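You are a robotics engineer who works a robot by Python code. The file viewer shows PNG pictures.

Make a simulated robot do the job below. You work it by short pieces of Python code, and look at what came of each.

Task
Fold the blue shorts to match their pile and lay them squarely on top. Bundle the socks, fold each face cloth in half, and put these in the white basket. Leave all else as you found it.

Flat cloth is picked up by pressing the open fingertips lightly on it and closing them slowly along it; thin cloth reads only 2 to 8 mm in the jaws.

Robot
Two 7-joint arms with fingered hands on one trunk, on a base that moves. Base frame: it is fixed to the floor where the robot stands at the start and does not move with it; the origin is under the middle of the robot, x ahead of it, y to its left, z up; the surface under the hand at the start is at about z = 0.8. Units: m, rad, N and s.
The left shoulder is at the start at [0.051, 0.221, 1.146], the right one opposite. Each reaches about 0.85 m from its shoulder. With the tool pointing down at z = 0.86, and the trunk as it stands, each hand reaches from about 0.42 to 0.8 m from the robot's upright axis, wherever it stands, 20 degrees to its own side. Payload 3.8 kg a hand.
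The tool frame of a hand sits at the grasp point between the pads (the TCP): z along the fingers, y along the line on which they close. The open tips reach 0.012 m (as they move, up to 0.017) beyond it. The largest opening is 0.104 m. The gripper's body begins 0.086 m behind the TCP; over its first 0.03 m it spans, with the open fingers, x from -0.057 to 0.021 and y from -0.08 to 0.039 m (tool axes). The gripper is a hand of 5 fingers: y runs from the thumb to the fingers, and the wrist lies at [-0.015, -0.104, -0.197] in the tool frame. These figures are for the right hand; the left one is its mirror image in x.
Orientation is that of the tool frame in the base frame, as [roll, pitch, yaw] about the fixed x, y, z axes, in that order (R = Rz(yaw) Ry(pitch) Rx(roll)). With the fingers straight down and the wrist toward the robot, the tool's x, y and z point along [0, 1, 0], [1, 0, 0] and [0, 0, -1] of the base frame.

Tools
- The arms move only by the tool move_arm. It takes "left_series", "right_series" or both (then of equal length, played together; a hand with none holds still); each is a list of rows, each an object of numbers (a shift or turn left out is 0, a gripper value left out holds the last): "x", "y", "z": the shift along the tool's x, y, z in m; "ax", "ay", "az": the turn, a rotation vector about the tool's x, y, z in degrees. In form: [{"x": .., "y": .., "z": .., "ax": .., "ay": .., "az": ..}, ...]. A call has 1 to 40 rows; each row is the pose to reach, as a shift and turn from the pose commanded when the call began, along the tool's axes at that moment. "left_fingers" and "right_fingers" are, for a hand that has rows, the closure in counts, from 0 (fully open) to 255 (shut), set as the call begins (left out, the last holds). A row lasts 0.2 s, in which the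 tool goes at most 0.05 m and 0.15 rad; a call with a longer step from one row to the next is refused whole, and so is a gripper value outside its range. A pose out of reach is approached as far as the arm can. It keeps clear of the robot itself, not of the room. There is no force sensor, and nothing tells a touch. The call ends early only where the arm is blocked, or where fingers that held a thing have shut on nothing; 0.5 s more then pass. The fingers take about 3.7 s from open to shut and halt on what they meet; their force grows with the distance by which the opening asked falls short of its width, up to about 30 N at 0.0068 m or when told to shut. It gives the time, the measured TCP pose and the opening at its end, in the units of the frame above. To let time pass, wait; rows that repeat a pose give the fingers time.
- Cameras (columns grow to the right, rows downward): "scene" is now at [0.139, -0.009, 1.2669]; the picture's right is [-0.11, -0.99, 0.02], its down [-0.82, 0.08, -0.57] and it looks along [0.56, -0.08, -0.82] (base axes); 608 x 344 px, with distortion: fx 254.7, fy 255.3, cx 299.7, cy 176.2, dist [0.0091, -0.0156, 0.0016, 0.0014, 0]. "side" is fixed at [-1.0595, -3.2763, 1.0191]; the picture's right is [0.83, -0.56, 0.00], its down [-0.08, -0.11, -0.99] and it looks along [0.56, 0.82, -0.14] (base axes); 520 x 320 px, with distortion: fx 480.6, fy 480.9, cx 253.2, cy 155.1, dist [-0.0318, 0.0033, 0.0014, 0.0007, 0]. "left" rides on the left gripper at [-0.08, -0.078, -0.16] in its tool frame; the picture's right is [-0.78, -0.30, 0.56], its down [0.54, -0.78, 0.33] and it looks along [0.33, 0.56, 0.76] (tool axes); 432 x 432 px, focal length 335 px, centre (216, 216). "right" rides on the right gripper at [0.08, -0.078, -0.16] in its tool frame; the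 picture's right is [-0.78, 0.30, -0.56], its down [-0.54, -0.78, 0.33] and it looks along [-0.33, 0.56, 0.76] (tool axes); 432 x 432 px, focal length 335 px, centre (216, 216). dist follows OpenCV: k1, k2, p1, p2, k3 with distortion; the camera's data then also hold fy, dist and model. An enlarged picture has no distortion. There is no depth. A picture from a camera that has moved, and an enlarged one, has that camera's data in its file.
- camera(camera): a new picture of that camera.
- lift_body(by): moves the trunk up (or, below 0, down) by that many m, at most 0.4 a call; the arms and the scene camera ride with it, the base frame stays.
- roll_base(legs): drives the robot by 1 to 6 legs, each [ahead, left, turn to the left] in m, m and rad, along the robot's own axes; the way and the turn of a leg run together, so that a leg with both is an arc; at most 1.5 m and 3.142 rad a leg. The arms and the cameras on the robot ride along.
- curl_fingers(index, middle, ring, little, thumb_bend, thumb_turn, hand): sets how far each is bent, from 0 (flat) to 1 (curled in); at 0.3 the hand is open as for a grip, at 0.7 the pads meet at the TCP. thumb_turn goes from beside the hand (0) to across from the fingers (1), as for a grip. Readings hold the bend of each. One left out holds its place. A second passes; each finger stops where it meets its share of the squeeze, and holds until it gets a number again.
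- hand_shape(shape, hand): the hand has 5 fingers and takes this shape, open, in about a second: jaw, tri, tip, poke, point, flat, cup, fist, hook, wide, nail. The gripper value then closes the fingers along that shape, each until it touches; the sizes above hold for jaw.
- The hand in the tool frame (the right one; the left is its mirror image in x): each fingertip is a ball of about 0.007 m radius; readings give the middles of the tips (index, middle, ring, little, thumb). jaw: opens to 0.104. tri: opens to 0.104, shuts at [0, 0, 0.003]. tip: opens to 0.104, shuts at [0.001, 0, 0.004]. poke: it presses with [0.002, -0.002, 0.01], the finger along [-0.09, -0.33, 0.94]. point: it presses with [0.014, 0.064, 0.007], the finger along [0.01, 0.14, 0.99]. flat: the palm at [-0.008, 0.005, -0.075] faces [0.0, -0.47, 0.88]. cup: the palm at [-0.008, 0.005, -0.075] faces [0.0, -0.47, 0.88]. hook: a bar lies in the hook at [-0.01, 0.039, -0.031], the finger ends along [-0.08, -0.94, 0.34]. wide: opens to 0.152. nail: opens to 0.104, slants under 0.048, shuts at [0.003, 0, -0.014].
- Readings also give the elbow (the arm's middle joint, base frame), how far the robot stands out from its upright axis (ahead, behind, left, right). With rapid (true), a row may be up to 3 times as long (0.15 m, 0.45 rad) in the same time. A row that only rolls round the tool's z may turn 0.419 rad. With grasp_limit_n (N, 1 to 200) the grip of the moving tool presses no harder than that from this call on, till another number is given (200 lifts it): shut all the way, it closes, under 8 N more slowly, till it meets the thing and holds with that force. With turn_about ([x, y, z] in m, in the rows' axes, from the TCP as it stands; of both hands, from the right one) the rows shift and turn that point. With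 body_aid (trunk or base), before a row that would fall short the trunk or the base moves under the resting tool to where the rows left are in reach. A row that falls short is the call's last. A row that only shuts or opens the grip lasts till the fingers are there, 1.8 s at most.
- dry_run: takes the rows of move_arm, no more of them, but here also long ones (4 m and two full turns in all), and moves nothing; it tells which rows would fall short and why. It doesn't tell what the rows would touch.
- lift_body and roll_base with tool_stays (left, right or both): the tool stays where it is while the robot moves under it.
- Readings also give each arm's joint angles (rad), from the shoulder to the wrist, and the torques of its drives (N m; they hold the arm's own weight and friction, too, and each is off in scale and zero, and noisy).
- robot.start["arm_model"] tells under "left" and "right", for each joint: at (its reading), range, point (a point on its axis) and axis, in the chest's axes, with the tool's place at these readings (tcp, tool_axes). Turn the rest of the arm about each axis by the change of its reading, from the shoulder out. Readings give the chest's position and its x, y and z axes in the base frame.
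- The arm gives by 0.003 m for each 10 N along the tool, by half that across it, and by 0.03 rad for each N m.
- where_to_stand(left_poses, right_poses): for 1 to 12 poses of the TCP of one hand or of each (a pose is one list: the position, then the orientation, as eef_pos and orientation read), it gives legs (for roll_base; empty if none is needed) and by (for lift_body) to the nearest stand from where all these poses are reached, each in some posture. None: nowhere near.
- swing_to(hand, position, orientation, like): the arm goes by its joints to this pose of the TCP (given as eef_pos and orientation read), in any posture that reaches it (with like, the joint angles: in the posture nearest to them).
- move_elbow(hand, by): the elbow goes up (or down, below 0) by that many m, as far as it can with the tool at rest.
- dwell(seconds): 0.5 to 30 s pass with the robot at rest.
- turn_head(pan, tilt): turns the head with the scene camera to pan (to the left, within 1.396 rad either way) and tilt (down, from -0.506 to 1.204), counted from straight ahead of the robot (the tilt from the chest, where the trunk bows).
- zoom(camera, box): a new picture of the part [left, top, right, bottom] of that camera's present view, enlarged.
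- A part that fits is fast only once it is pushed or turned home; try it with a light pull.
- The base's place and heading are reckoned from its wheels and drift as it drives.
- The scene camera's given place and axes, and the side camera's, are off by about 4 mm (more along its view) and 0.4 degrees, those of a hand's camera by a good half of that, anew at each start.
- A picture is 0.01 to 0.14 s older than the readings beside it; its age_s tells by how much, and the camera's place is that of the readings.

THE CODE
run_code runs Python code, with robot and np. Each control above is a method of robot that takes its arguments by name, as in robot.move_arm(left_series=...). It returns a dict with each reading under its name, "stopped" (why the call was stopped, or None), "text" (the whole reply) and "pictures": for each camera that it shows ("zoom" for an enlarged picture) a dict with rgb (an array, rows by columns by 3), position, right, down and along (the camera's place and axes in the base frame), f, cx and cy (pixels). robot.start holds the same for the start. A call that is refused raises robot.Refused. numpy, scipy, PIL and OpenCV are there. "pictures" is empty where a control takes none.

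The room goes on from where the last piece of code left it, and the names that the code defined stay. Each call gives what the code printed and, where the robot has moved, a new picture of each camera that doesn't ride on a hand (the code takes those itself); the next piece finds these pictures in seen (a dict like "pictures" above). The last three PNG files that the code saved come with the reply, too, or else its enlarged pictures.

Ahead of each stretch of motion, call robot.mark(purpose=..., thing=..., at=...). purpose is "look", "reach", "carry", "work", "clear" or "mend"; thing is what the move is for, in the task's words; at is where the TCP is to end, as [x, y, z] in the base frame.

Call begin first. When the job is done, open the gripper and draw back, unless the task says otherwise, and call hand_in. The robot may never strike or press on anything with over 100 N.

Request:
begin()

```text
The code runs in /workdir/runs/start0.
time_s: 0.0
left_eef_pos: [0.5584, 0.1368, 0.9717]
left_orientation: [-3.131, -0.002, 1.573]
left_gripper_width: 0.1036
left_shape: jaw
left_bend: [0.3, 0.3, 0.3, 0.3, 0.3, 0.97]
left_fingertips: [[-0.0061, 0.0576, 0.0029], [0.0116, 0.0594, 0.0036], [0.027, 0.06, 0.0003], [0.0425, 0.0571, -0.0188], [-0.0001, -0.0595, 0.0023]]
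left_joint angles: [1.049, 0.576, -0.693, 1.892, 0.616, -1.705, 0.756]
left_joint torques: [15.22, 0.83, 6.07, 3.43, -0.53, 0.62, 0.01]
left_elbow: [0.266, 0.3638, 1.0059]
right_eef_pos: [0.5057, -0.3045, 0.9855]
right_orientation: [3.133, 0.0, 1.573]
right_gripper_width: 0.1036
right_shape: jaw
right_bend: [0.3, 0.3, 0.3, 0.3, 0.3, 0.97]
right_fingertips: [[0.0063, 0.0577, 0.0031], [-0.0113, 0.0589, 0.0033], [-0.0278, 0.0586, 0.0003], [-0.0429, 0.0571, -0.0188], [-0.0003, -0.0593, 0.0023]]
right_joint angles: [0.848, 1.255, -0.499, 2.089, -2.072, 1.367, -2.485]
right_joint torques: [9.46, 6.09, 5.4, 1.47, -0.32, -0.48, 0.06]
right_elbow: [0.1381, -0.4941, 1.0829]
trunk travel left (down, up): [-0.224, 0.233]
robot x, y, heading: [0.003, -0.0015, 0.003]
stands out: [0.64, 0.38, 0.44, 0.57]
chest position: [0.0115, -0.0002, 1.1511]
chest axes: [[0.9898, 0.0, -0.1424], [0.0, 1.0, 0.0001], [0.1424, 0.0, 0.9898]]
head pan, tilt: [-0.112, 0.826]
at 0 s; pictures: scene, side
```

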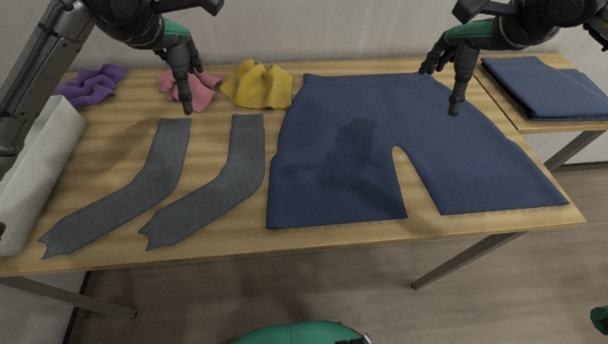

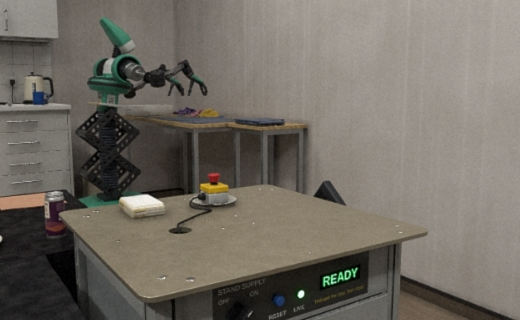

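```python
print(robot.start.keys())
print(robot.start['arm_model'])
for k,v in robot.start['pictures'].items():
    print(k,{a:b for a,b in v.items() if a!='rgb'})
r=robot.zoom(camera='scene',box=[440,20,608,160])
r=robot.zoom(camera='scene',box=[0,30,300,200])
r=robot.zoom(camera='side',box=[100,70,320,180])
```

```text
dict_keys(['stopped', 'text', 'time_s', 'left_eef_pos', 'left_orientation', 'left_gripper_width', 'left_shape', 'left_bend', 'left_fingertips', 'left_joint angles', 'left_joint torques', 'left_elbow', 'right_eef_pos', 'right_orientation', 'right_gripper_width', 'right_shape', 'right_bend', 'right_fingertips', 'right_joint angles', 'right_joint torques', 'right_elbow', 'trunk travel left (down, up)', 'robot x, y, heading', 'stands out', 'chest position', 'chest axes', 'head pan, tilt', 'pictures', 'arm_model'])
{'left': {'at': [1.04859, 0.57544, -0.69307, 1.89229, 0.6154, -1.70466, 0.75643], 'range': [[-1.15192, 2.96706], [-0.40143, 2.56563], [-2.56563, 2.56563], [0.03491, 2.51327], [-2.86234, 2.86234], [-2.00713, 2.00713], [-3.00197, 3.00197]], 'point': [[0.0397, 0.1521, 0.0002], [0.0397, 0.2212, 0.0002], [0.1034, 0.2688, -0.0364], [0.2723, 0.3642, -0.1073], [0.3432, 0.3031, -0.0515], [0.4369, 0.1513, 0.0824], [0.4755, 0.1514, 0.0433]], 'axis': [[0.0, -1.0, 0.0], [0.4986, 0.0, 0.8668], [-0.7272, -0.5442, 0.4183], [0.0443, -0.6454, -0.7626], [-0.4201, 0.6805, -0.6004], [-0.487, -0.7273, -0.4836], [-0.7028, -0.0024, 0.7114]], 'slides': [False, False, False, False, False, False, False], 'tcp': [0.5667, 0.1368, -0.0992], 'tool_axes': [[-0.0017, 1.0, 0.0018], [0.9911, 0.0014, 0.1331], [0.1331, 0.002, -0.9911]]}, 'right': {'at': [0.84788, 1.25542, -0.49934, 2.08898, -2.0724, 1.36589, -2.48448], 'range': [[-1.15192, 2.96706], [-0.40143, 2.56563], [-2.56563, 2.56563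], [0.03491, 2.51327], [-2.86234, 2.86234], [-2.00713, 2.00713], [-3.00197, 3.00197]], 'point': [[0.0397, -0.152, 0.0002], [0.0397, -0.221, 0.0002], [0.0601, -0.3043, -0.0177], [0.1349, -0.4943, -0.0491], [0.2264, -0.4536, -0.0059], [0.3793, -0.3198, 0.086], [0.4187, -0.3197, 0.0476]], 'axis': [[0.0, -1.0, 0.0], [-0.6614, 0.0, -0.75], [0.2326, -0.9507, -0.2051], [-0.3093, -0.2723, 0.9112], [0.6858, 0.5999, 0.4121], [-0.4288, 0.7906, -0.4371], [0.7152, 0.0016, -0.6989]], 'slides': [False, False, False, False, False, False, False], 'tcp': [0.5122, -0.3045, -0.0932], 'tool_axes': [[-0.0025, 1.0, -0.0003], [0.9886, 0.0025, 0.1506], [0.1506, 0.0001, -0.9886]]}}
scene {'position': array([ 0.139 , -0.009 ,  1.2669]), 'right': array([-0.1102, -0.9938,  0.0158]), 'down': array([-0.82  ,  0.0819, -0.5665]), 'along': array([ 0.5617, -0.0754, -0.8239]), 'f': 254.7, 'cx': 299.7, 'cy': 176.2, 'fy': 255.3, 'dist': array([ 0.0091, -0.0156,  0.0016,  0.0014,  0.    ]), 'model': 'radial', 'age_s': 0.034}
right {'position': array([ 0.4257, -0.2247,  1.144 ]), 'right': array([ 0.2946, -0.7744,  0.56  ]), 'down': array([-0.7722, -0.5381, -0.3377]), 'along': array([ 0.5629, -0.3329, -0.7565]), 'f': 335.2, 'cx': 216.0, 'cy': 216.0, 'age_s': 0.028}
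left {'position': array([0.4819, 0.0556, 1.1322]), 'right': array([-0.2996, -0.7766, -0.5543]), 'down': array([-0.7815,  0.5331, -0.3244]), 'along': array([ 0.5473,  0.336 , -0.7666]), 'f': 335.2, 'cx': 216.0, 'cy': 216.0, 'age_s': 0.046}
side {'position': array([-1.0595, -3.2763,  1.0191]), 'right': array([ 0.8258, -0.5639,  0.    ]), 'down': array([-0.0768, -0.1124, -0.9907]), 'along': array([ 0.5586,  0.8182, -0.1361]), 'f': 480.6, 'cx': 253.2, 'cy': 155.1, 'fy': 480.9, 'dist': array([-0.0318,  0.0033,  0.0014,  0.0007,  0.    ]), 'model': 'radial', 'age_s': 0.073}
at 0 s; pictures: 002_zoom.png, 003_zoom.png, 004_zoom.png
```

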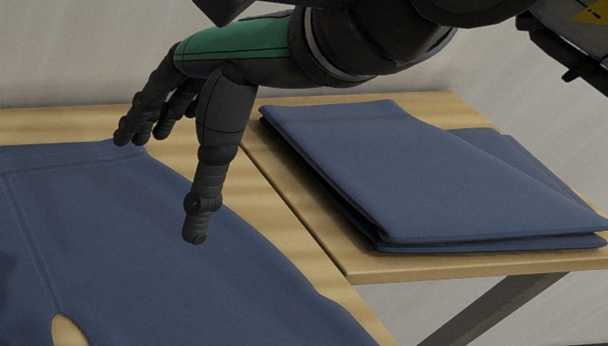

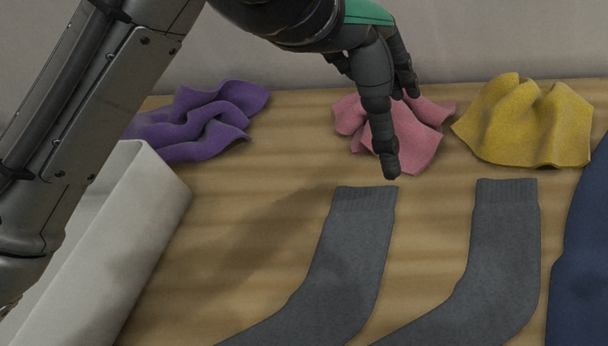

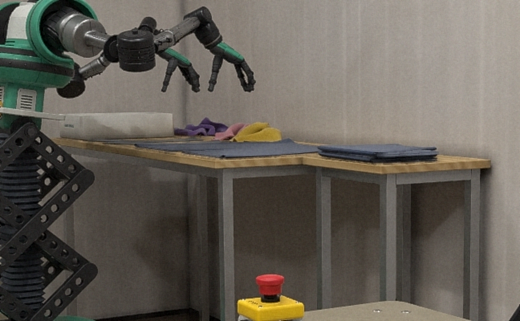

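```python
from PIL import Image
import cv2, os
from scipy.spatial.transform import Rotation as Rot
def save(p,name,scale=1):
    a=p['rgb'] if isinstance(p,dict) else p
    im=Image.fromarray(np.asarray(a).astype(np.uint8))
    if scale!=1: im=im.resize((int(im.width*scale),int(im.height*scale)),Image.LANCZOS)
    im.save(name)
def cam(c):
    r=robot.camera(camera=c); return r['pictures'][c]
def ray(p,u,v):
    f=p['f'];fy=p.get('fy',f)
    if 'dist' in p and p['dist'] is not None:
        K=np.array([[f,0,p['cx']],[0,fy,p['cy']],[0,0,1.]])
        xy=cv2.undistortPoints(np.array([[[u,v]]],float),K,np.array(p['dist'],float))[0,0]
    else: xy=np.array([(u-p['cx'])/f,(v-p['cy'])/fy])
    d=np.array(p['along'])+xy[0]*np.array(p['right'])+xy[1]*np.array(p['down'])
    return d/np.linalg.norm(d)
def hit(p,u,v,z=0.8):
    d=ray(p,u,v);o=np.array(p['position']);return o+d*(z-o[2])/d[2]
def proj(p,P):
    P=np.atleast_2d(P)-np.array(p['position'])
    x=P@np.array(p['right']);y=P@np.array(p['down']);z=P@np.array(p['along'])
    x=x/z;y=y/z
    if 'dist' in p and p['dist'] is not None:
        k1,k2,p1,p2,k3=p['dist'];r2=x*x+y*y;s=1+k1*r2+k2*r2*r2+k3*r2**3
        x,y=x*s+2*p1*x*y+p2*(r2+2*x*x),y*s+p1*(r2+2*y*y)+2*p2*x*y
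    return np.stack([p['cx']+p['f']*x,p['cy']+p.get('fy',p['f'])*y],-1)
def ortho(p,x0,x1,y0,y1,z=0.8,res=0.001,grid=0.05,name=None):
    # top view: up = +x, left = +y
    H=int(round((x1-x0)/res));W=int(round((y1-y0)/res))
    xs=x1-(np.arange(H)+.5)*res; ys=y1-(np.arange(W)+.5)*res
    X,Y=np.meshgrid(xs,ys,indexing='ij')
    P=np.stack([X.ravel(),Y.ravel(),np.full(X.size,z)],-1)
    uv=proj(p,P).reshape(H,W,2).astype(np.float32)
    zz=((P-np.array(p['position']))@np.array(p['along'])).reshape(H,W)
    uv[zz<0.02]=-10
    im=cv2.remap(np.ascontiguousarray(p['rgb']).astype(np.uint8),uv[...,0],uv[...,1],cv2.INTER_CUBIC)
    raw=im.copy()
    if grid:
        ov=im.copy()
        for x in np.arange(np.ceil(x0/grid-1e-6)*grid,x1+1e-6,grid):
            r=int(round((x1-x)/res));cv2.line(ov,(0,r),(W,r),(255,255,255),1)
        for y in np.arange(np.ceil(y0/grid-1e-6)*grid,y1+1e-6,grid):
            c=int(round((y1-y)/res));cv2.line(ov,(c,0),(c,H),(255,255,255),1)
        im=cv2.addWeighted(im,0.8,ov,0.2,0)
        for x in np.arange(np.ceil(x0/grid-1e-6)*grid,x1+1e-6,grid):
            r=int(round((x1-x)/res));cv2.putText(im,'%.2f'%x,(1,r-2),cv2.FONT_HERSHEY_SIMPLEX,0.35,(255,255,0),1)
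        for y in np.arange(np.ceil(y0/grid-1e-6)*grid,y1+1e-6,grid):
            c=int(round((y1-y)/res));cv2.putText(im,'%.2f'%y,(c+1,10),cv2.FONT_HERSHEY_SIMPLEX,0.33,(255,255,0),1)
    if name: save(im,name)
    return im if grid else raw
S0=cam('scene');L0=cam('left');R0=cam('right');SD0=cam('side')
save(L0,'l.png',1.5);save(R0,'r.png',1.5)
ortho(S0,0.2,1.0,-1.05,0.75,res=0.0014,grid=0.1,name='o.png');
```

```text
at 0 s; pictures: l.png, r.png, o.png
```

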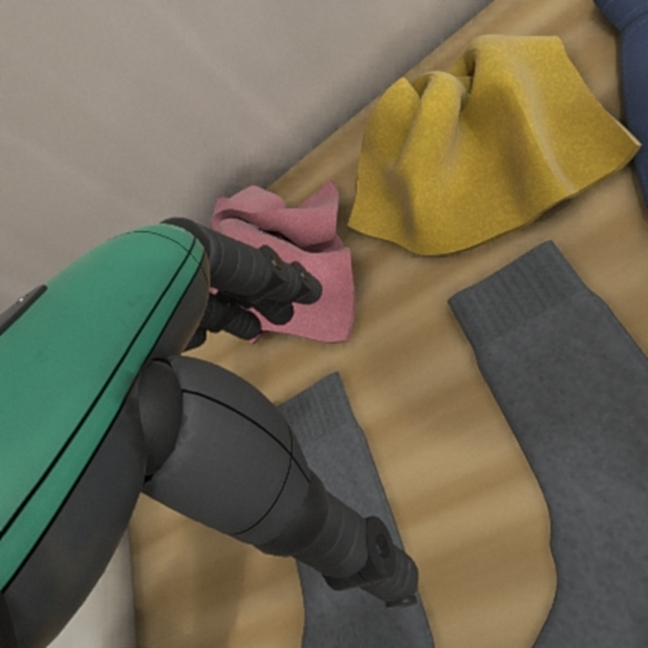

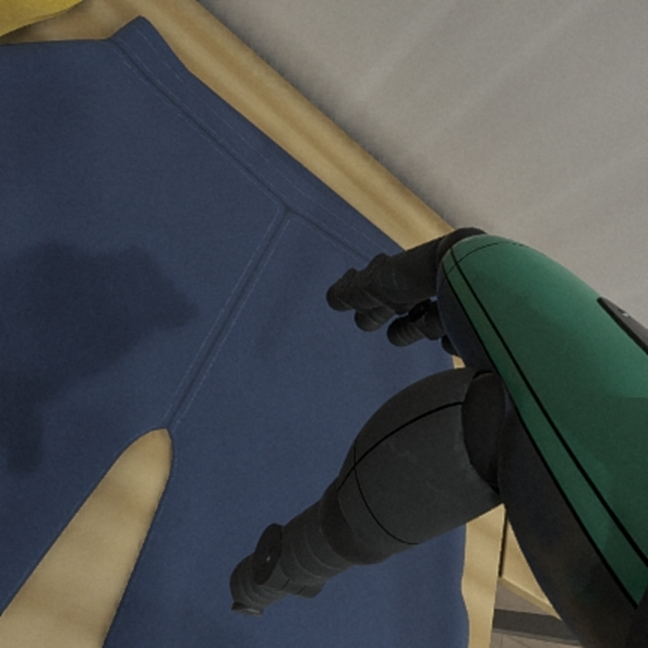

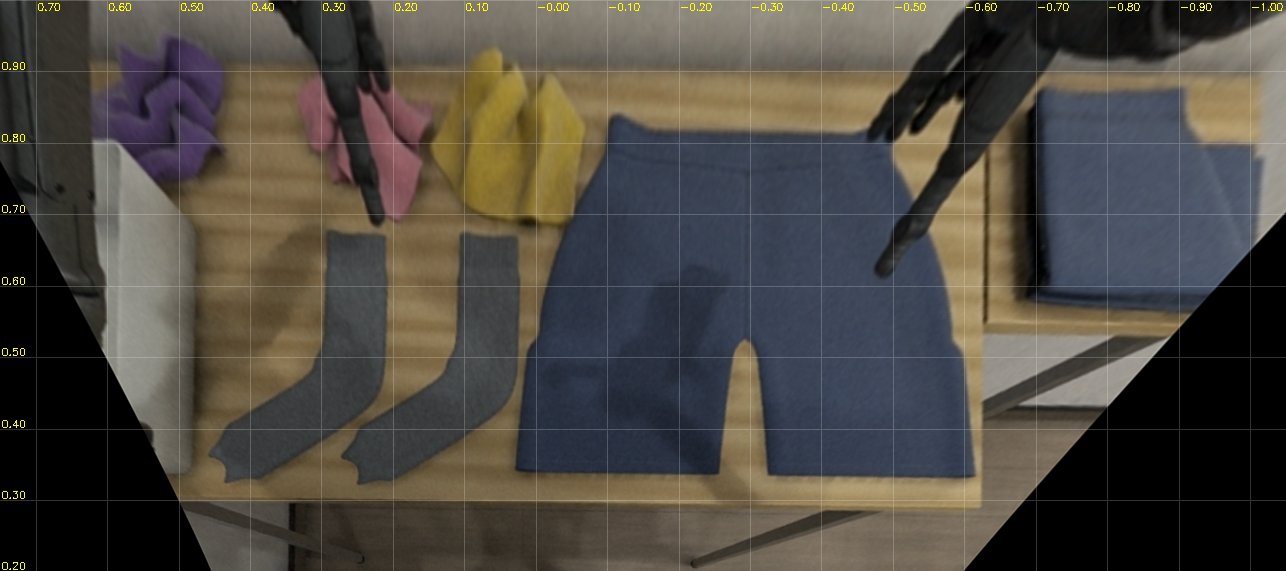

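```python
robot.mark(purpose='look',thing='pile of shorts',at=[0.5057,-0.3045,0.9855])
r=robot.turn_head(pan=-0.85,tilt=0.5)
print(r['text'])
S1=cam('scene')
save(S1,'s.png',2)
uv=proj(S1,[[0.55,-0.62,0.8],[0.9,-0.62,0.8],[0.9,-1.05,0.8],[0.55,-1.05,0.8]]);print(uv)
b=[uv[:,0].min()-5,uv[:,1].min()-15,uv[:,0].max()+5,uv[:,1].max()+5]
Z1=robot.zoom(camera='scene',box=[int(x) for x in b])['pictures']['zoom']
save(Z1,'z.png',2)
```

```text
time_s: 1.5
left_eef_pos: [0.5584, 0.1368, 0.9717]
left_orientation: [-3.131, -0.002, 1.573]
left_gripper_width: 0.1036
left_shape: jaw
left_bend: [0.3, 0.3, 0.3, 0.3, 0.3, 0.97]
left_fingertips: [[-0.0061, 0.0576, 0.0029], [0.0116, 0.0594, 0.0036], [0.027, 0.06, 0.0003], [0.0425, 0.0571, -0.0188], [-0.0001, -0.0595, 0.0023]]
left_joint angles: [1.049, 0.576, -0.693, 1.892, 0.616, -1.705, 0.756]
left_joint torques: [14.88, 1.15, 6.04, 3.18, -0.46, 0.66, -0.04]
left_elbow: [0.266, 0.3638, 1.0059]
right_eef_pos: [0.5057, -0.3045, 0.9855]
right_orientation: [3.133, 0.0, 1.573]
right_gripper_width: 0.1036
right_shape: jaw
right_bend: [0.3, 0.3, 0.3, 0.3, 0.3, 0.97]
right_fingertips: [[0.0063, 0.0577, 0.0031], [-0.0113, 0.0589, 0.0033], [-0.0278, 0.0586, 0.0003], [-0.0429, 0.0571, -0.0188], [-0.0003, -0.0593, 0.0023]]
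right_joint angles: [0.848, 1.255, -0.499, 2.089, -2.072, 1.367, -2.485]
right_joint torques: [9.59, 6.3, 5.3, 1.43, -0.33, -0.5, 0.05]
right_elbow: [0.1381, -0.4941, 1.0829]
trunk travel left (down, up): [-0.224, 0.233]
robot x, y, heading: [0.003, -0.0015, 0.003]
stands out: [0.64, 0.38, 0.44, 0.57]
chest position: [0.0115, -0.0002, 1.1511]
chest axes: [[0.9898, 0.0, -0.1424], [0.0, 1.0, 0.0001], [0.1424, -0.0001, 0.9898]]
head pan, tilt: [-0.85, 0.499]
[[297.91041709 183.98883845]
 [234.09323903 144.81600061]
 [303.15361374 121.60082617]
 [361.93350304 147.41976109]]
at 1 s; pictures: scene, side, s.png, z.png
```

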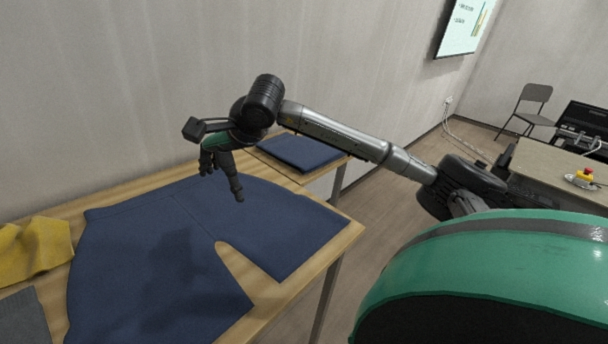

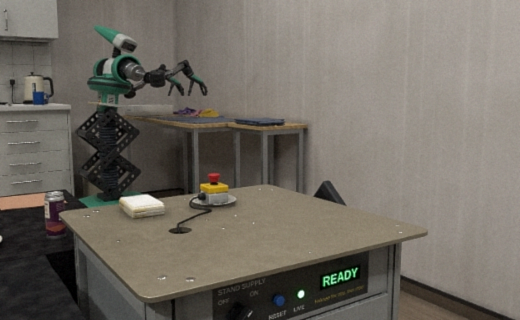

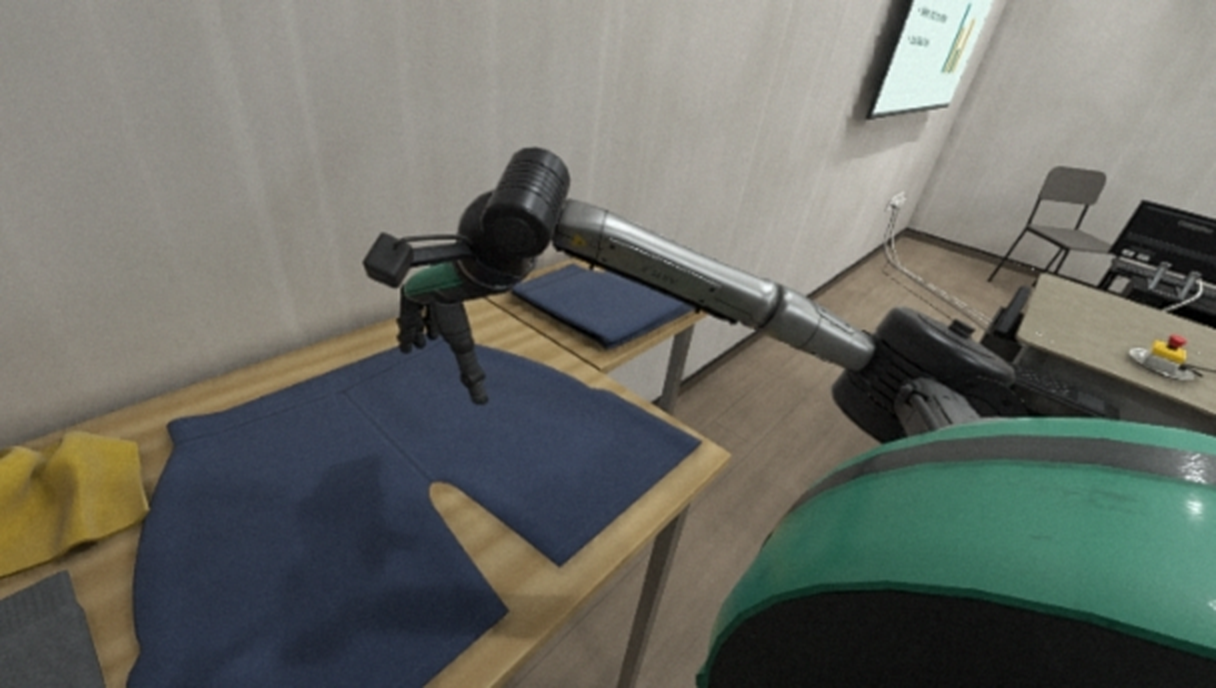

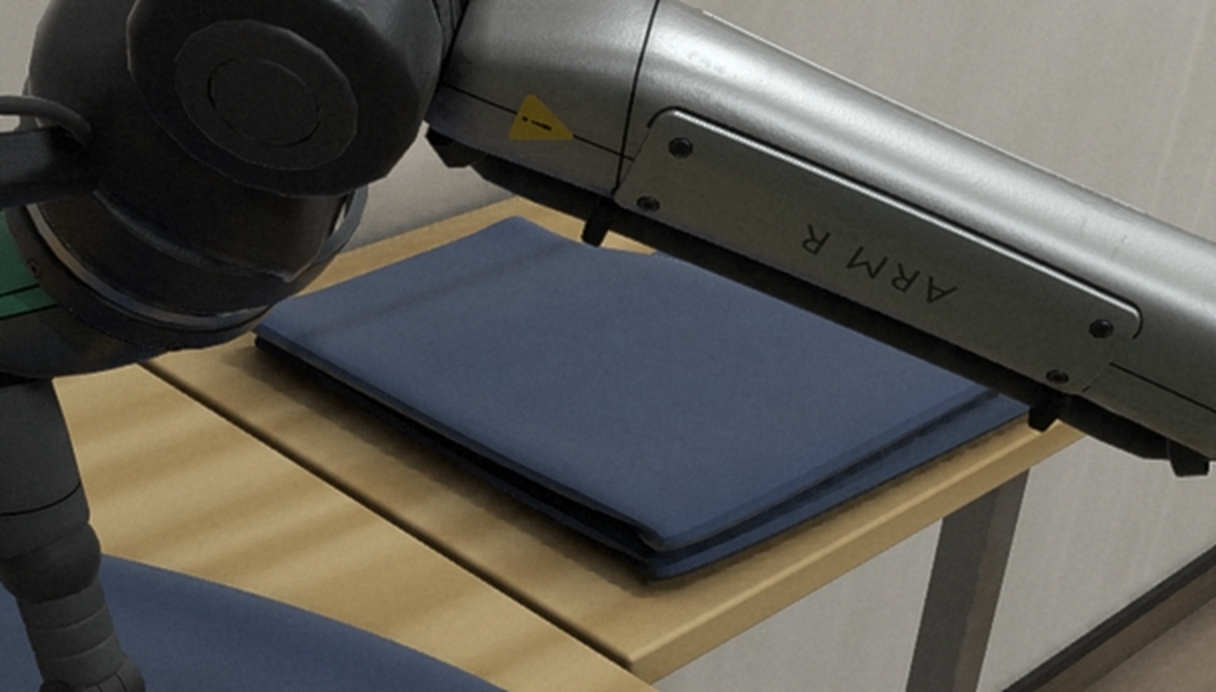

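```python
ZS=robot.zoom(camera='side',box=[225,105,295,140])['pictures']['zoom']
save(ZS,'zs.png',2)
print({a:b for a,b in ZS.items() if a!='rgb'},ZS['rgb'].shape)
Z2=robot.zoom(camera='scene',box=[250,122,350,178])['pictures']['zoom']
save(Z2,'z.png',2)
ortho(Z1,0.5,0.95,-1.1,-0.58,z=0.825,res=0.0006,name='o.png');
```

```text
{'position': array([-1.0595, -3.2763,  1.0191]), 'right': array([ 0.8258, -0.5639,  0.    ]), 'down': array([-0.0768, -0.1124, -0.9907]), 'along': array([ 0.5586,  0.8182, -0.1361]), 'f': 3569.9, 'cx': 209.3, 'cy': 402.3, 'age_s': 0.095} (321, 520, 3)
at 1 s; pictures: zs.png, z.png, o.png
```

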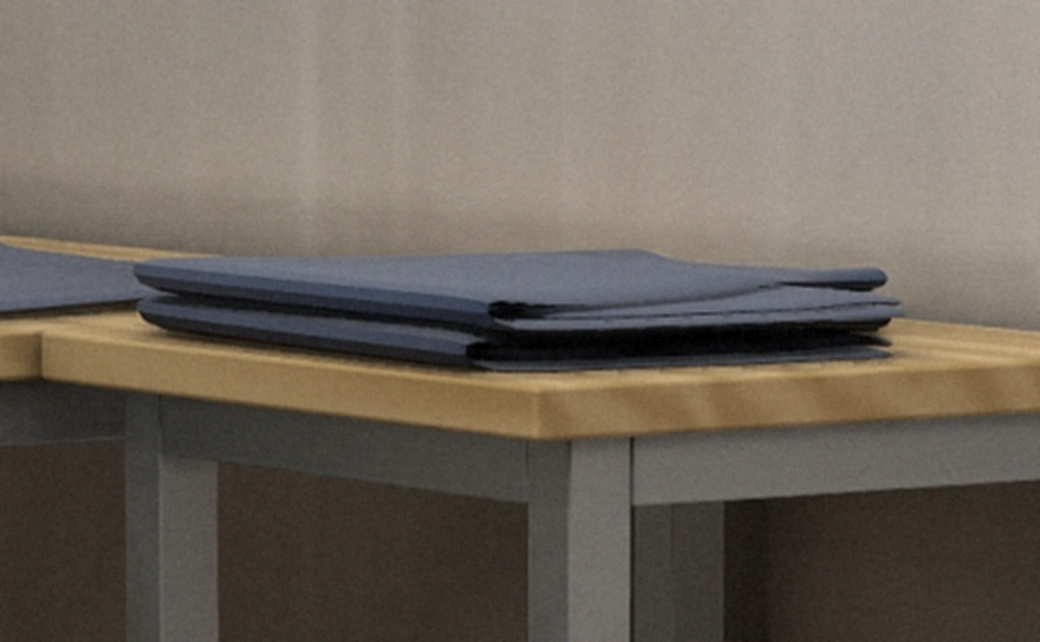

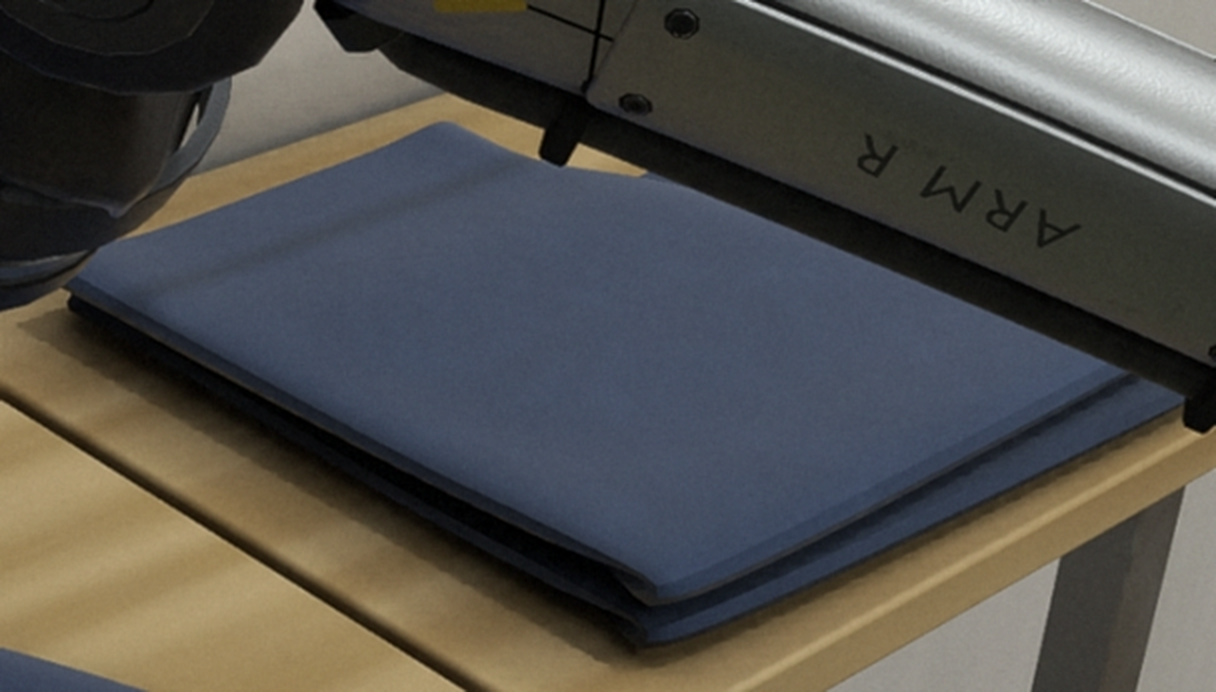

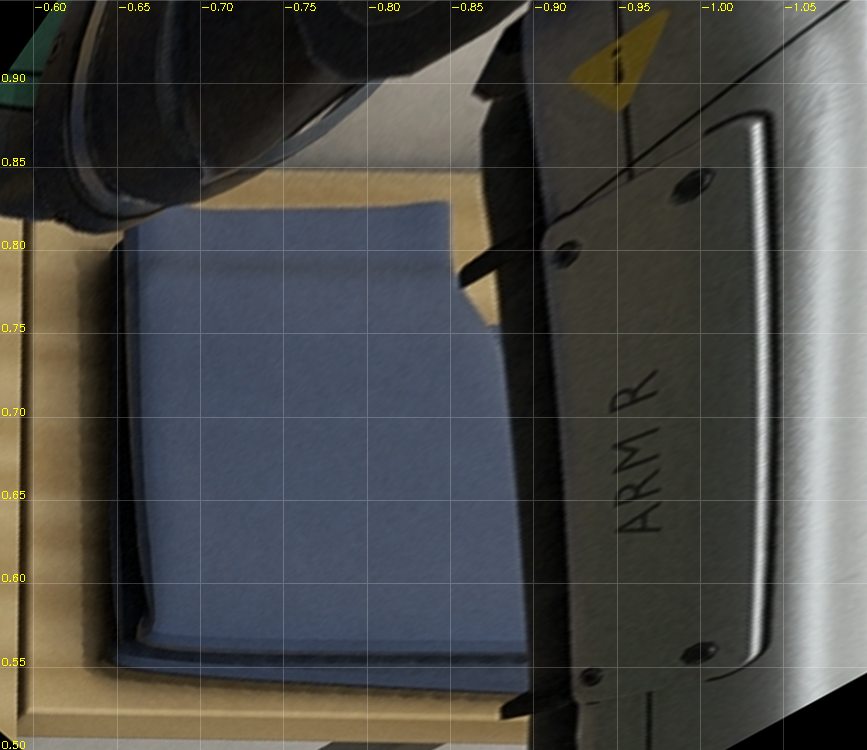

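```python
def tri(obs):
    A=np.zeros((3,3));b=np.zeros(3)
    for p,u,v in obs:
        d=ray(p,u,v);M=np.eye(3)-np.outer(d,d);A+=M;b+=M@np.array(p['position'])
    X=np.linalg.solve(A,b)
    e=[np.linalg.norm(np.cross(X-np.array(p['position']),ray(p,u,v))) for p,u,v in obs]
    return X,e
def sweep(pa,pb,box,zs=np.arange(0.78,0.83,0.002)):
    out=[]
    for z in zs:
        a=ortho(pa,*box,z=z,res=0.001,grid=0).astype(float);b=ortho(pb,*box,z=z,res=0.001,grid=0).astype(float)
        fa=(a[...,0]-a[...,2])/(a.sum(-1)+1);fb=(b[...,0]-b[...,2])/(b.sum(-1)+1)
        out.append(np.corrcoef(fa.ravel(),fb.ravel())[0,1])
    i=int(np.argmax(out));return zs[i],out[i]
print('crotch',sweep(S0,R0,(0.45,0.55,-0.34,-0.24)),sweep(S1,R0,(0.45,0.55,-0.34,-0.24)))
print('waist',sweep(S0,R0,(0.76,0.85,-0.16,-0.08)),sweep(S1,R0,(0.76,0.85,-0.16,-0.08)))
print('cuff',sweep(S0,L0,(0.60,0.69,0.01,0.14)))
print('waist L-R',tri([(R0,141/1.5,17/1.5),(S0,305,73.5)]))
ims=[ortho(p,0.3,0.92,-0.65,0.15,z=0.8,res=0.001) for p in (S0,R0)]
save(ims[0],'a.png');save(ims[1],'b.png')
ortho(S1,0.28,0.92,-0.66,0.15,z=0.8,res=0.001,name='c.png');
```

```text
crotch (np.float64(0.8), np.float64(0.9658398112097821)) (np.float64(0.78), np.float64(0.9810494135374934))
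waist (np.float64(0.81), np.float64(0.8074188982179812)) (np.float64(0.808), np.float64(0.743837738803311))
cuff (np.float64(0.798), np.float64(0.9184977970269288))
waist L-R (array([ 0.82258544, -0.10633658,  0.81503549]), [np.float64(0.004944544749864404), np.float64(0.004944544749864413)])
at 1 s; pictures: a.png, b.png, c.png
```

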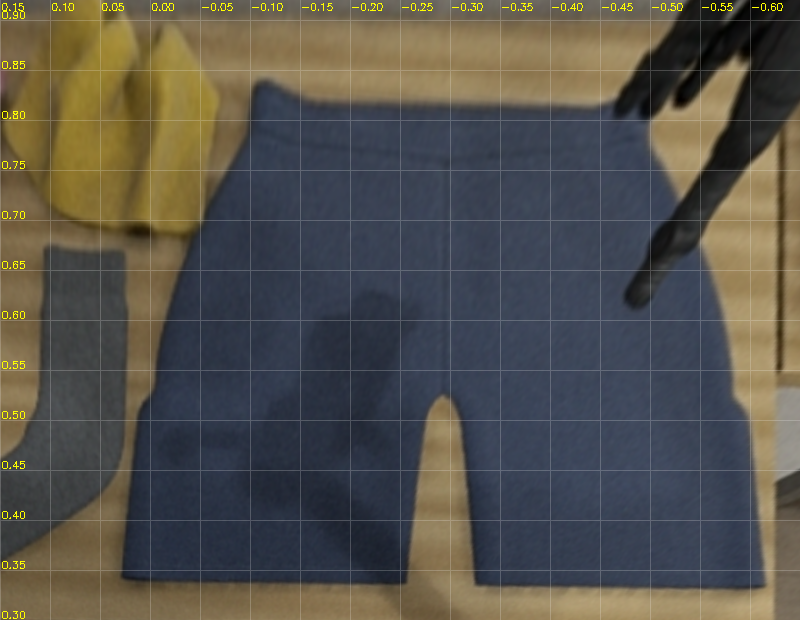

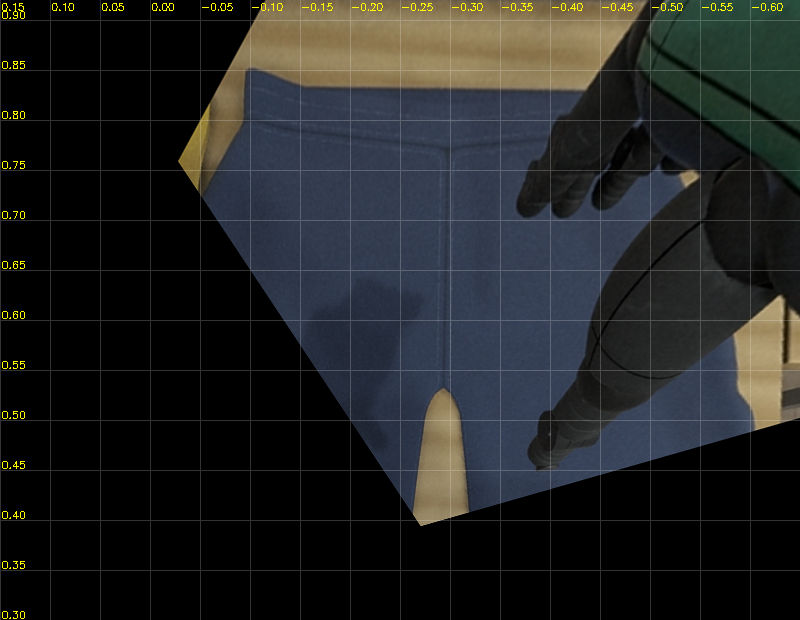

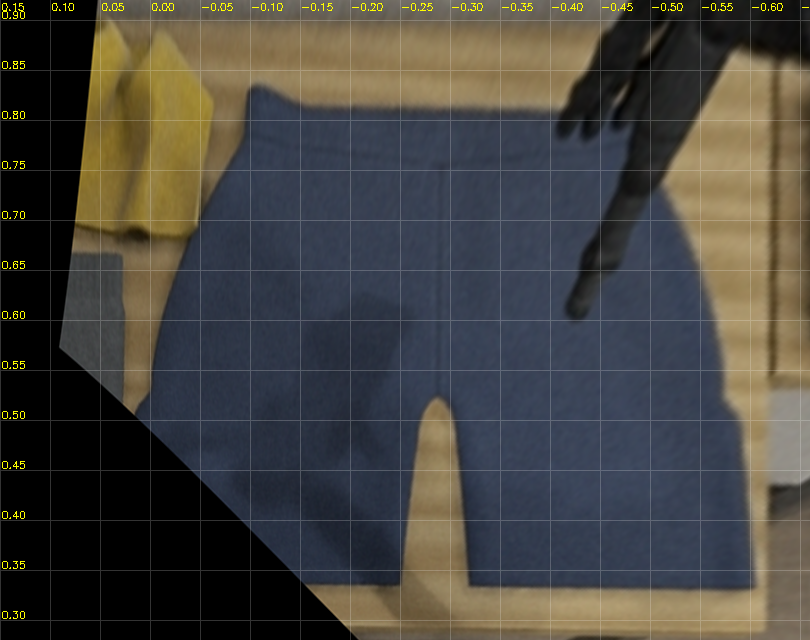

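```python
Za=robot.zoom(camera='scene',box=[200,225,300,330])['pictures']['zoom'];save(Za,'a.png',1.5)
Zb=robot.zoom(camera='left',box=[120,0,432,250])['pictures']['zoom'];save(Zb,'b.png',2)
Zc=robot.zoom(camera='side',box=[130,95,230,135])['pictures']['zoom'];save(Zc,'c.png',2)
```

```text
at 1 s; pictures: a.png, b.png, c.png
```

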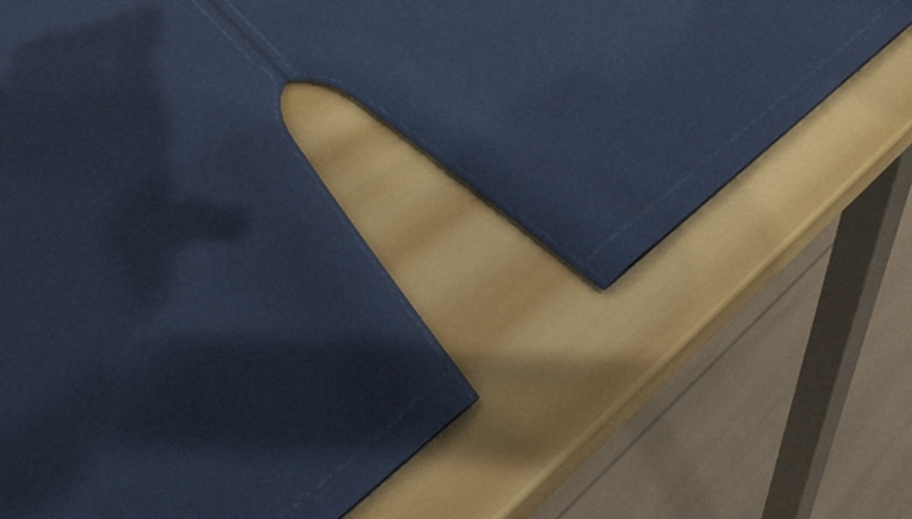

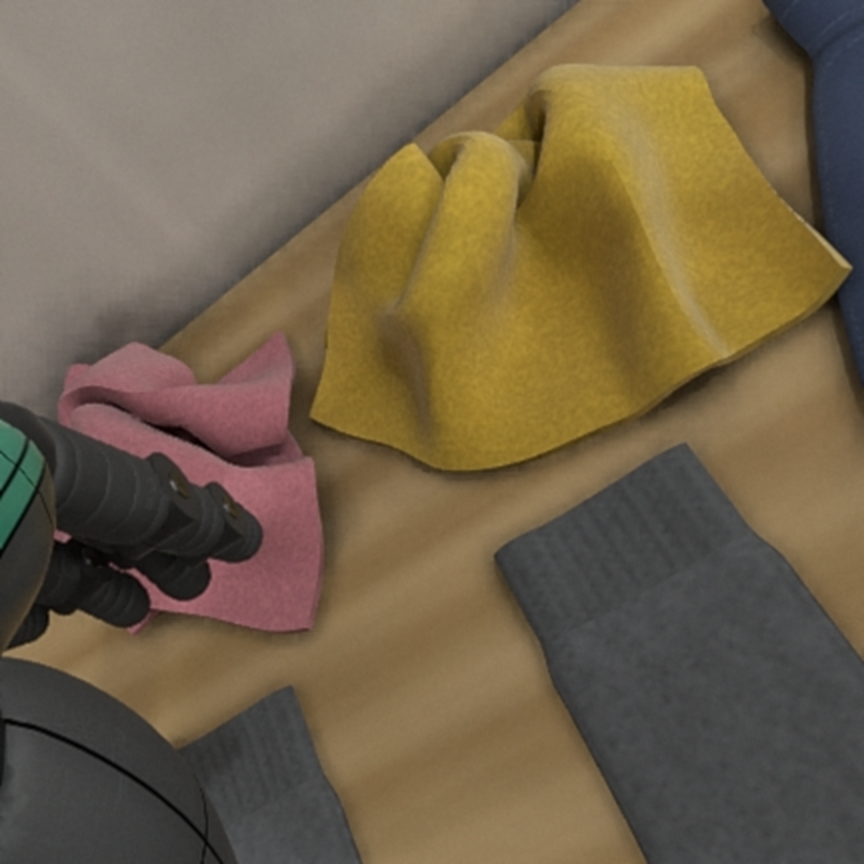

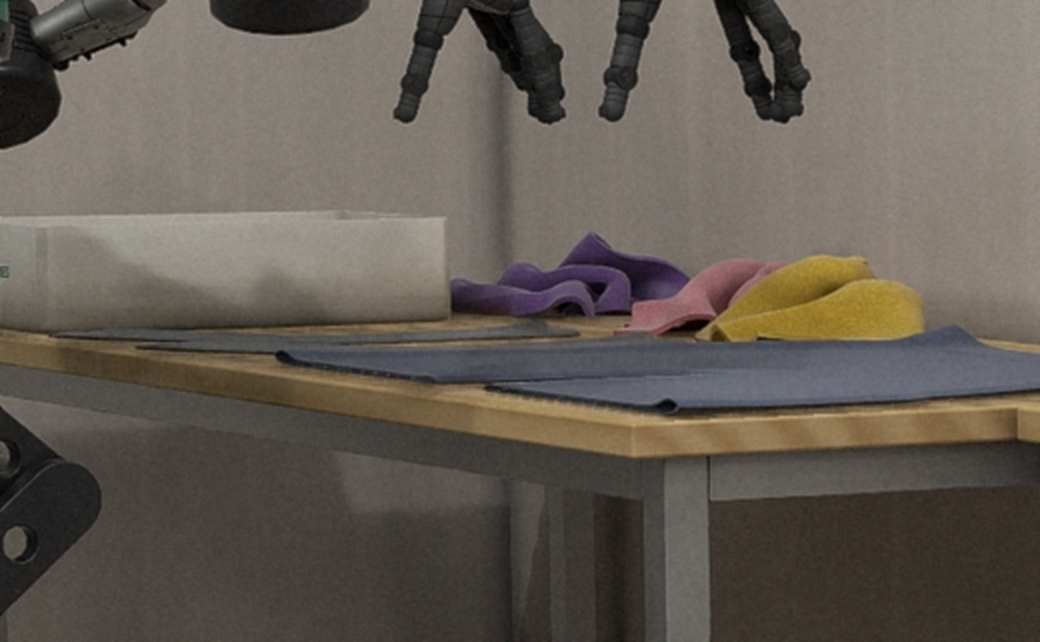

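```python
Za=robot.zoom(camera='side',box=[150,112,215,142])['pictures']['zoom'];save(Za,'a.png',2)
Zb=robot.zoom(camera='scene',box=[310,195,380,250])['pictures']['zoom'];save(Zb,'b.png',1.6)
Zc=robot.zoom(camera='right',box=[40,0,160,90])['pictures']['zoom'];save(Zc,'c.png',1.6)
```

```text
at 1 s; pictures: a.png, b.png, c.png
```

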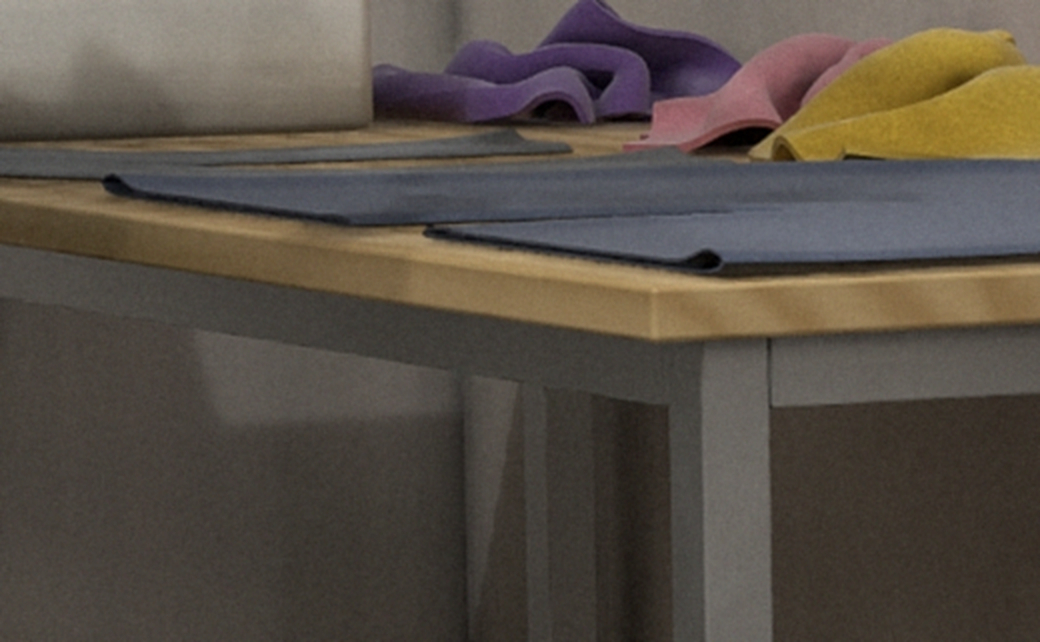

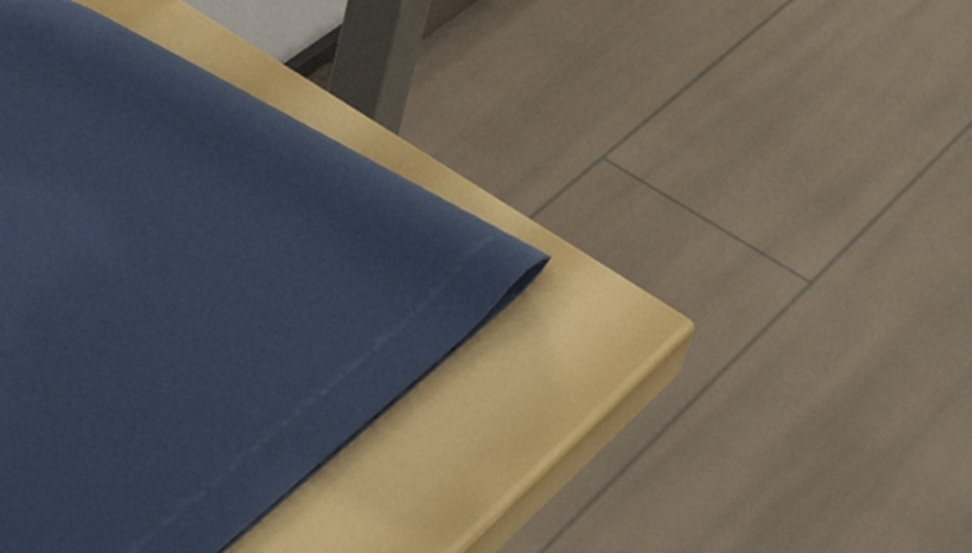

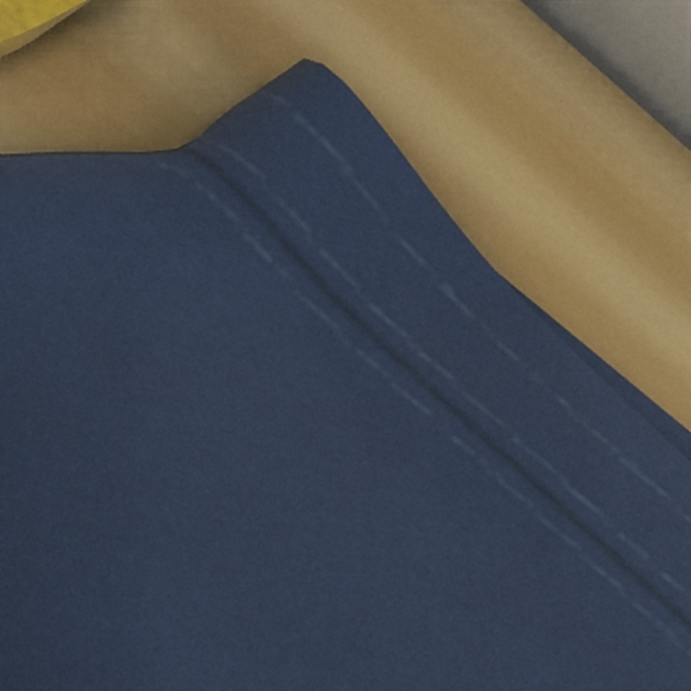

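```python
Za=robot.zoom(camera='side',box=[40,10,320,220])['pictures']['zoom'];save(Za,'a.png',2)
for z in (0.2,0.3,0.4): print(z,hit(S0,300,321,z),hit(S0,235,343,z),hit(S0,365,340,z))
AM=robot.start['arm_model']
def fk(side,q):
    m=AM[side];R=np.eye(3);t=np.zeros(3);pts=[];axs=[]
    for i in range(7):
        p=R@np.array(m['point'][i])+t;a=R@np.array(m['axis'][i]);a/=np.linalg.norm(a)
        pts.append(p);axs.append(a)
        Ri=Rot.from_rotvec(a*(q[i]-m['at'][i])).as_matrix()
        R=Ri@R;t=Ri@(t-p)+p
    T=np.array(m['tool_axes']).T;u,_,vt=np.linalg.svd(T);T=u@vt
    return R@np.array(m['tcp'])+t,R@T,np.array(pts),np.array(axs)
st=robot.start
Cp=np.array(st['chest position']);CR=np.array(st['chest axes']).T
for s in('left','right'):
    p,R,pts,axs=fk(s,st[s+'_joint angles'])
    print(s,CR@p+Cp,st[s+'_eef_pos']);print((CR@R).round(3));print((pts@CR.T+Cp).round(3))
print(robot.where_to_stand(left_poses=[[0.79,-0.12,0.81,np.pi,0,0],[0.79,-0.47,0.82,np.pi,0,0]],right_poses=[[0.37,0.0,0.81,np.pi,0,np.pi],[0.37,-0.59,0.82,np.pi,0,np.pi]])['text'])
print(robot.where_to_stand(right_poses=[[0.79,-0.12,0.81,np.pi,0,np.pi],[0.79,-0.47,0.82,np.pi,0,np.pi]],left_poses=[[0.37,0.0,0.81,np.pi,0,0],[0.37,-0.59,0.82,np.pi,0,0]])['text'])
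```

```text
0.2 [ 0.23077761 -0.03684898  0.2       ] [0.18867412 0.19650802 0.2       ] [ 0.14802972 -0.25850227  0.2       ]
0.3 [ 0.22217534 -0.03423871  0.3       ] [0.18401819 0.17724586 0.3       ] [ 0.14718337 -0.23511655  0.3       ]
0.4 [ 0.21357307 -0.03162843  0.4       ] [0.17936226 0.1579837  0.4       ] [ 0.14633701 -0.21173083  0.4       ]
left [0.55831748 0.13693319 0.97230129] [0.5584, 0.1368, 0.9717]
[[-0.002  1.    -0.01 ]
 [ 1.     0.002  0.002]
 [ 0.003 -0.01  -1.   ]]
[[0.051 0.152 1.146]
 [0.051 0.221 1.146]
 [0.109 0.269 1.1  ]
 [0.266 0.364 1.006]
 [0.344 0.303 1.051]
 [0.456 0.151 1.171]
 [0.488 0.151 1.126]]
right [ 0.50506649 -0.30464128  0.98592629] [0.5057, -0.3045, 0.9855]
[[-0.003  1.     0.008]
 [ 1.     0.003 -0.   ]
 [-0.     0.008 -1.   ]]
[[ 0.051 -0.152  1.146]
 [ 0.051 -0.221  1.146]
 [ 0.068 -0.304  1.125]
 [ 0.138 -0.494  1.083]
 [ 0.235 -0.454  1.113]
 [ 0.399 -0.32   1.182]
 [ 0.433 -0.32   1.139]]
legs: None
by: None
legs: None
by: None
at 1 s; pictures: scene, side, a.png
```

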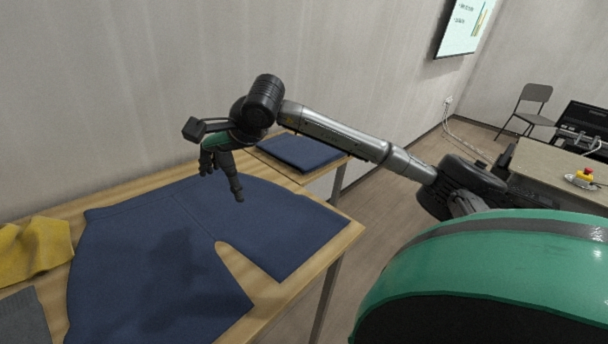

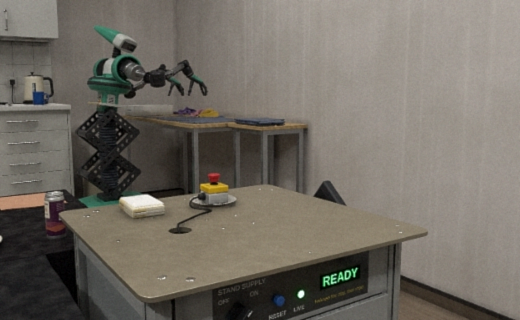

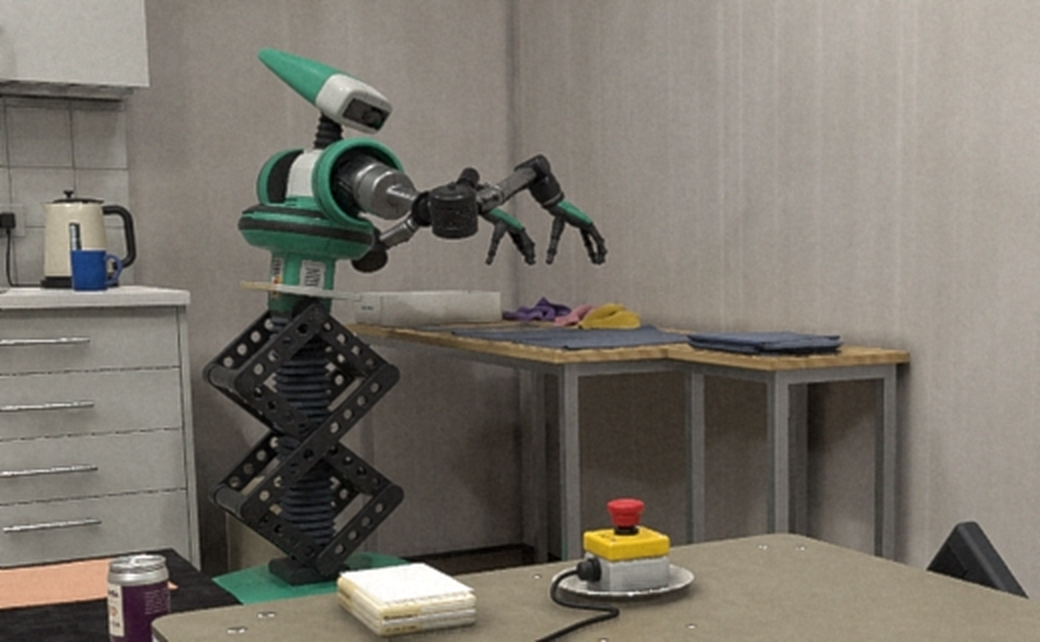

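```python
def Rof(o): return Rot.from_euler('xyz',o).as_matrix()
def tips(r,s): return np.array(r[s+'_eef_pos'])+np.array(r[s+'_fingertips'])@Rof(r[s+'_orientation']).T
def crop(p,c,h,sc,marks=(),rad=None):
    x0,y0=int(c[0]-h),int(c[1]-h)
    im=Image.fromarray(np.asarray(p['rgb']).astype(np.uint8)).crop((x0,y0,x0+2*h,y0+2*h)).resize((2*h*sc,2*h*sc),Image.BICUBIC)
    a=np.array(im)
    for m in marks:
        cv2.circle(a,(int((m[0]+.5-x0)*sc),int((m[1]+.5-y0)*sc)),int((rad or 1)*sc),(255,0,0),1)
    return a
out=[]
for p in (S0,S1):
    for s in('left','right'):
        T=tips(st,s);uv=proj(p,T)
        if uv[4,0]<0: continue
        d=(T[4]-p['position'])@p['along']
        out.append(crop(p,uv[[0,4]].mean(0),40,6,uv,0.007*p['f']/d))
save(np.hstack(out),'a.png')
out=[]
for p,s in((L0,'left'),(R0,'right')):
    T=tips(st,s);uv=proj(p,T);d=(T[4]-p['position'])@p['along']
    out.append(crop(p,(216,290),140,2,uv,0.007*p['f']/d))
save(np.hstack(out),'b.png')
```

```text
at 1 s; pictures: a.png, b.png
```

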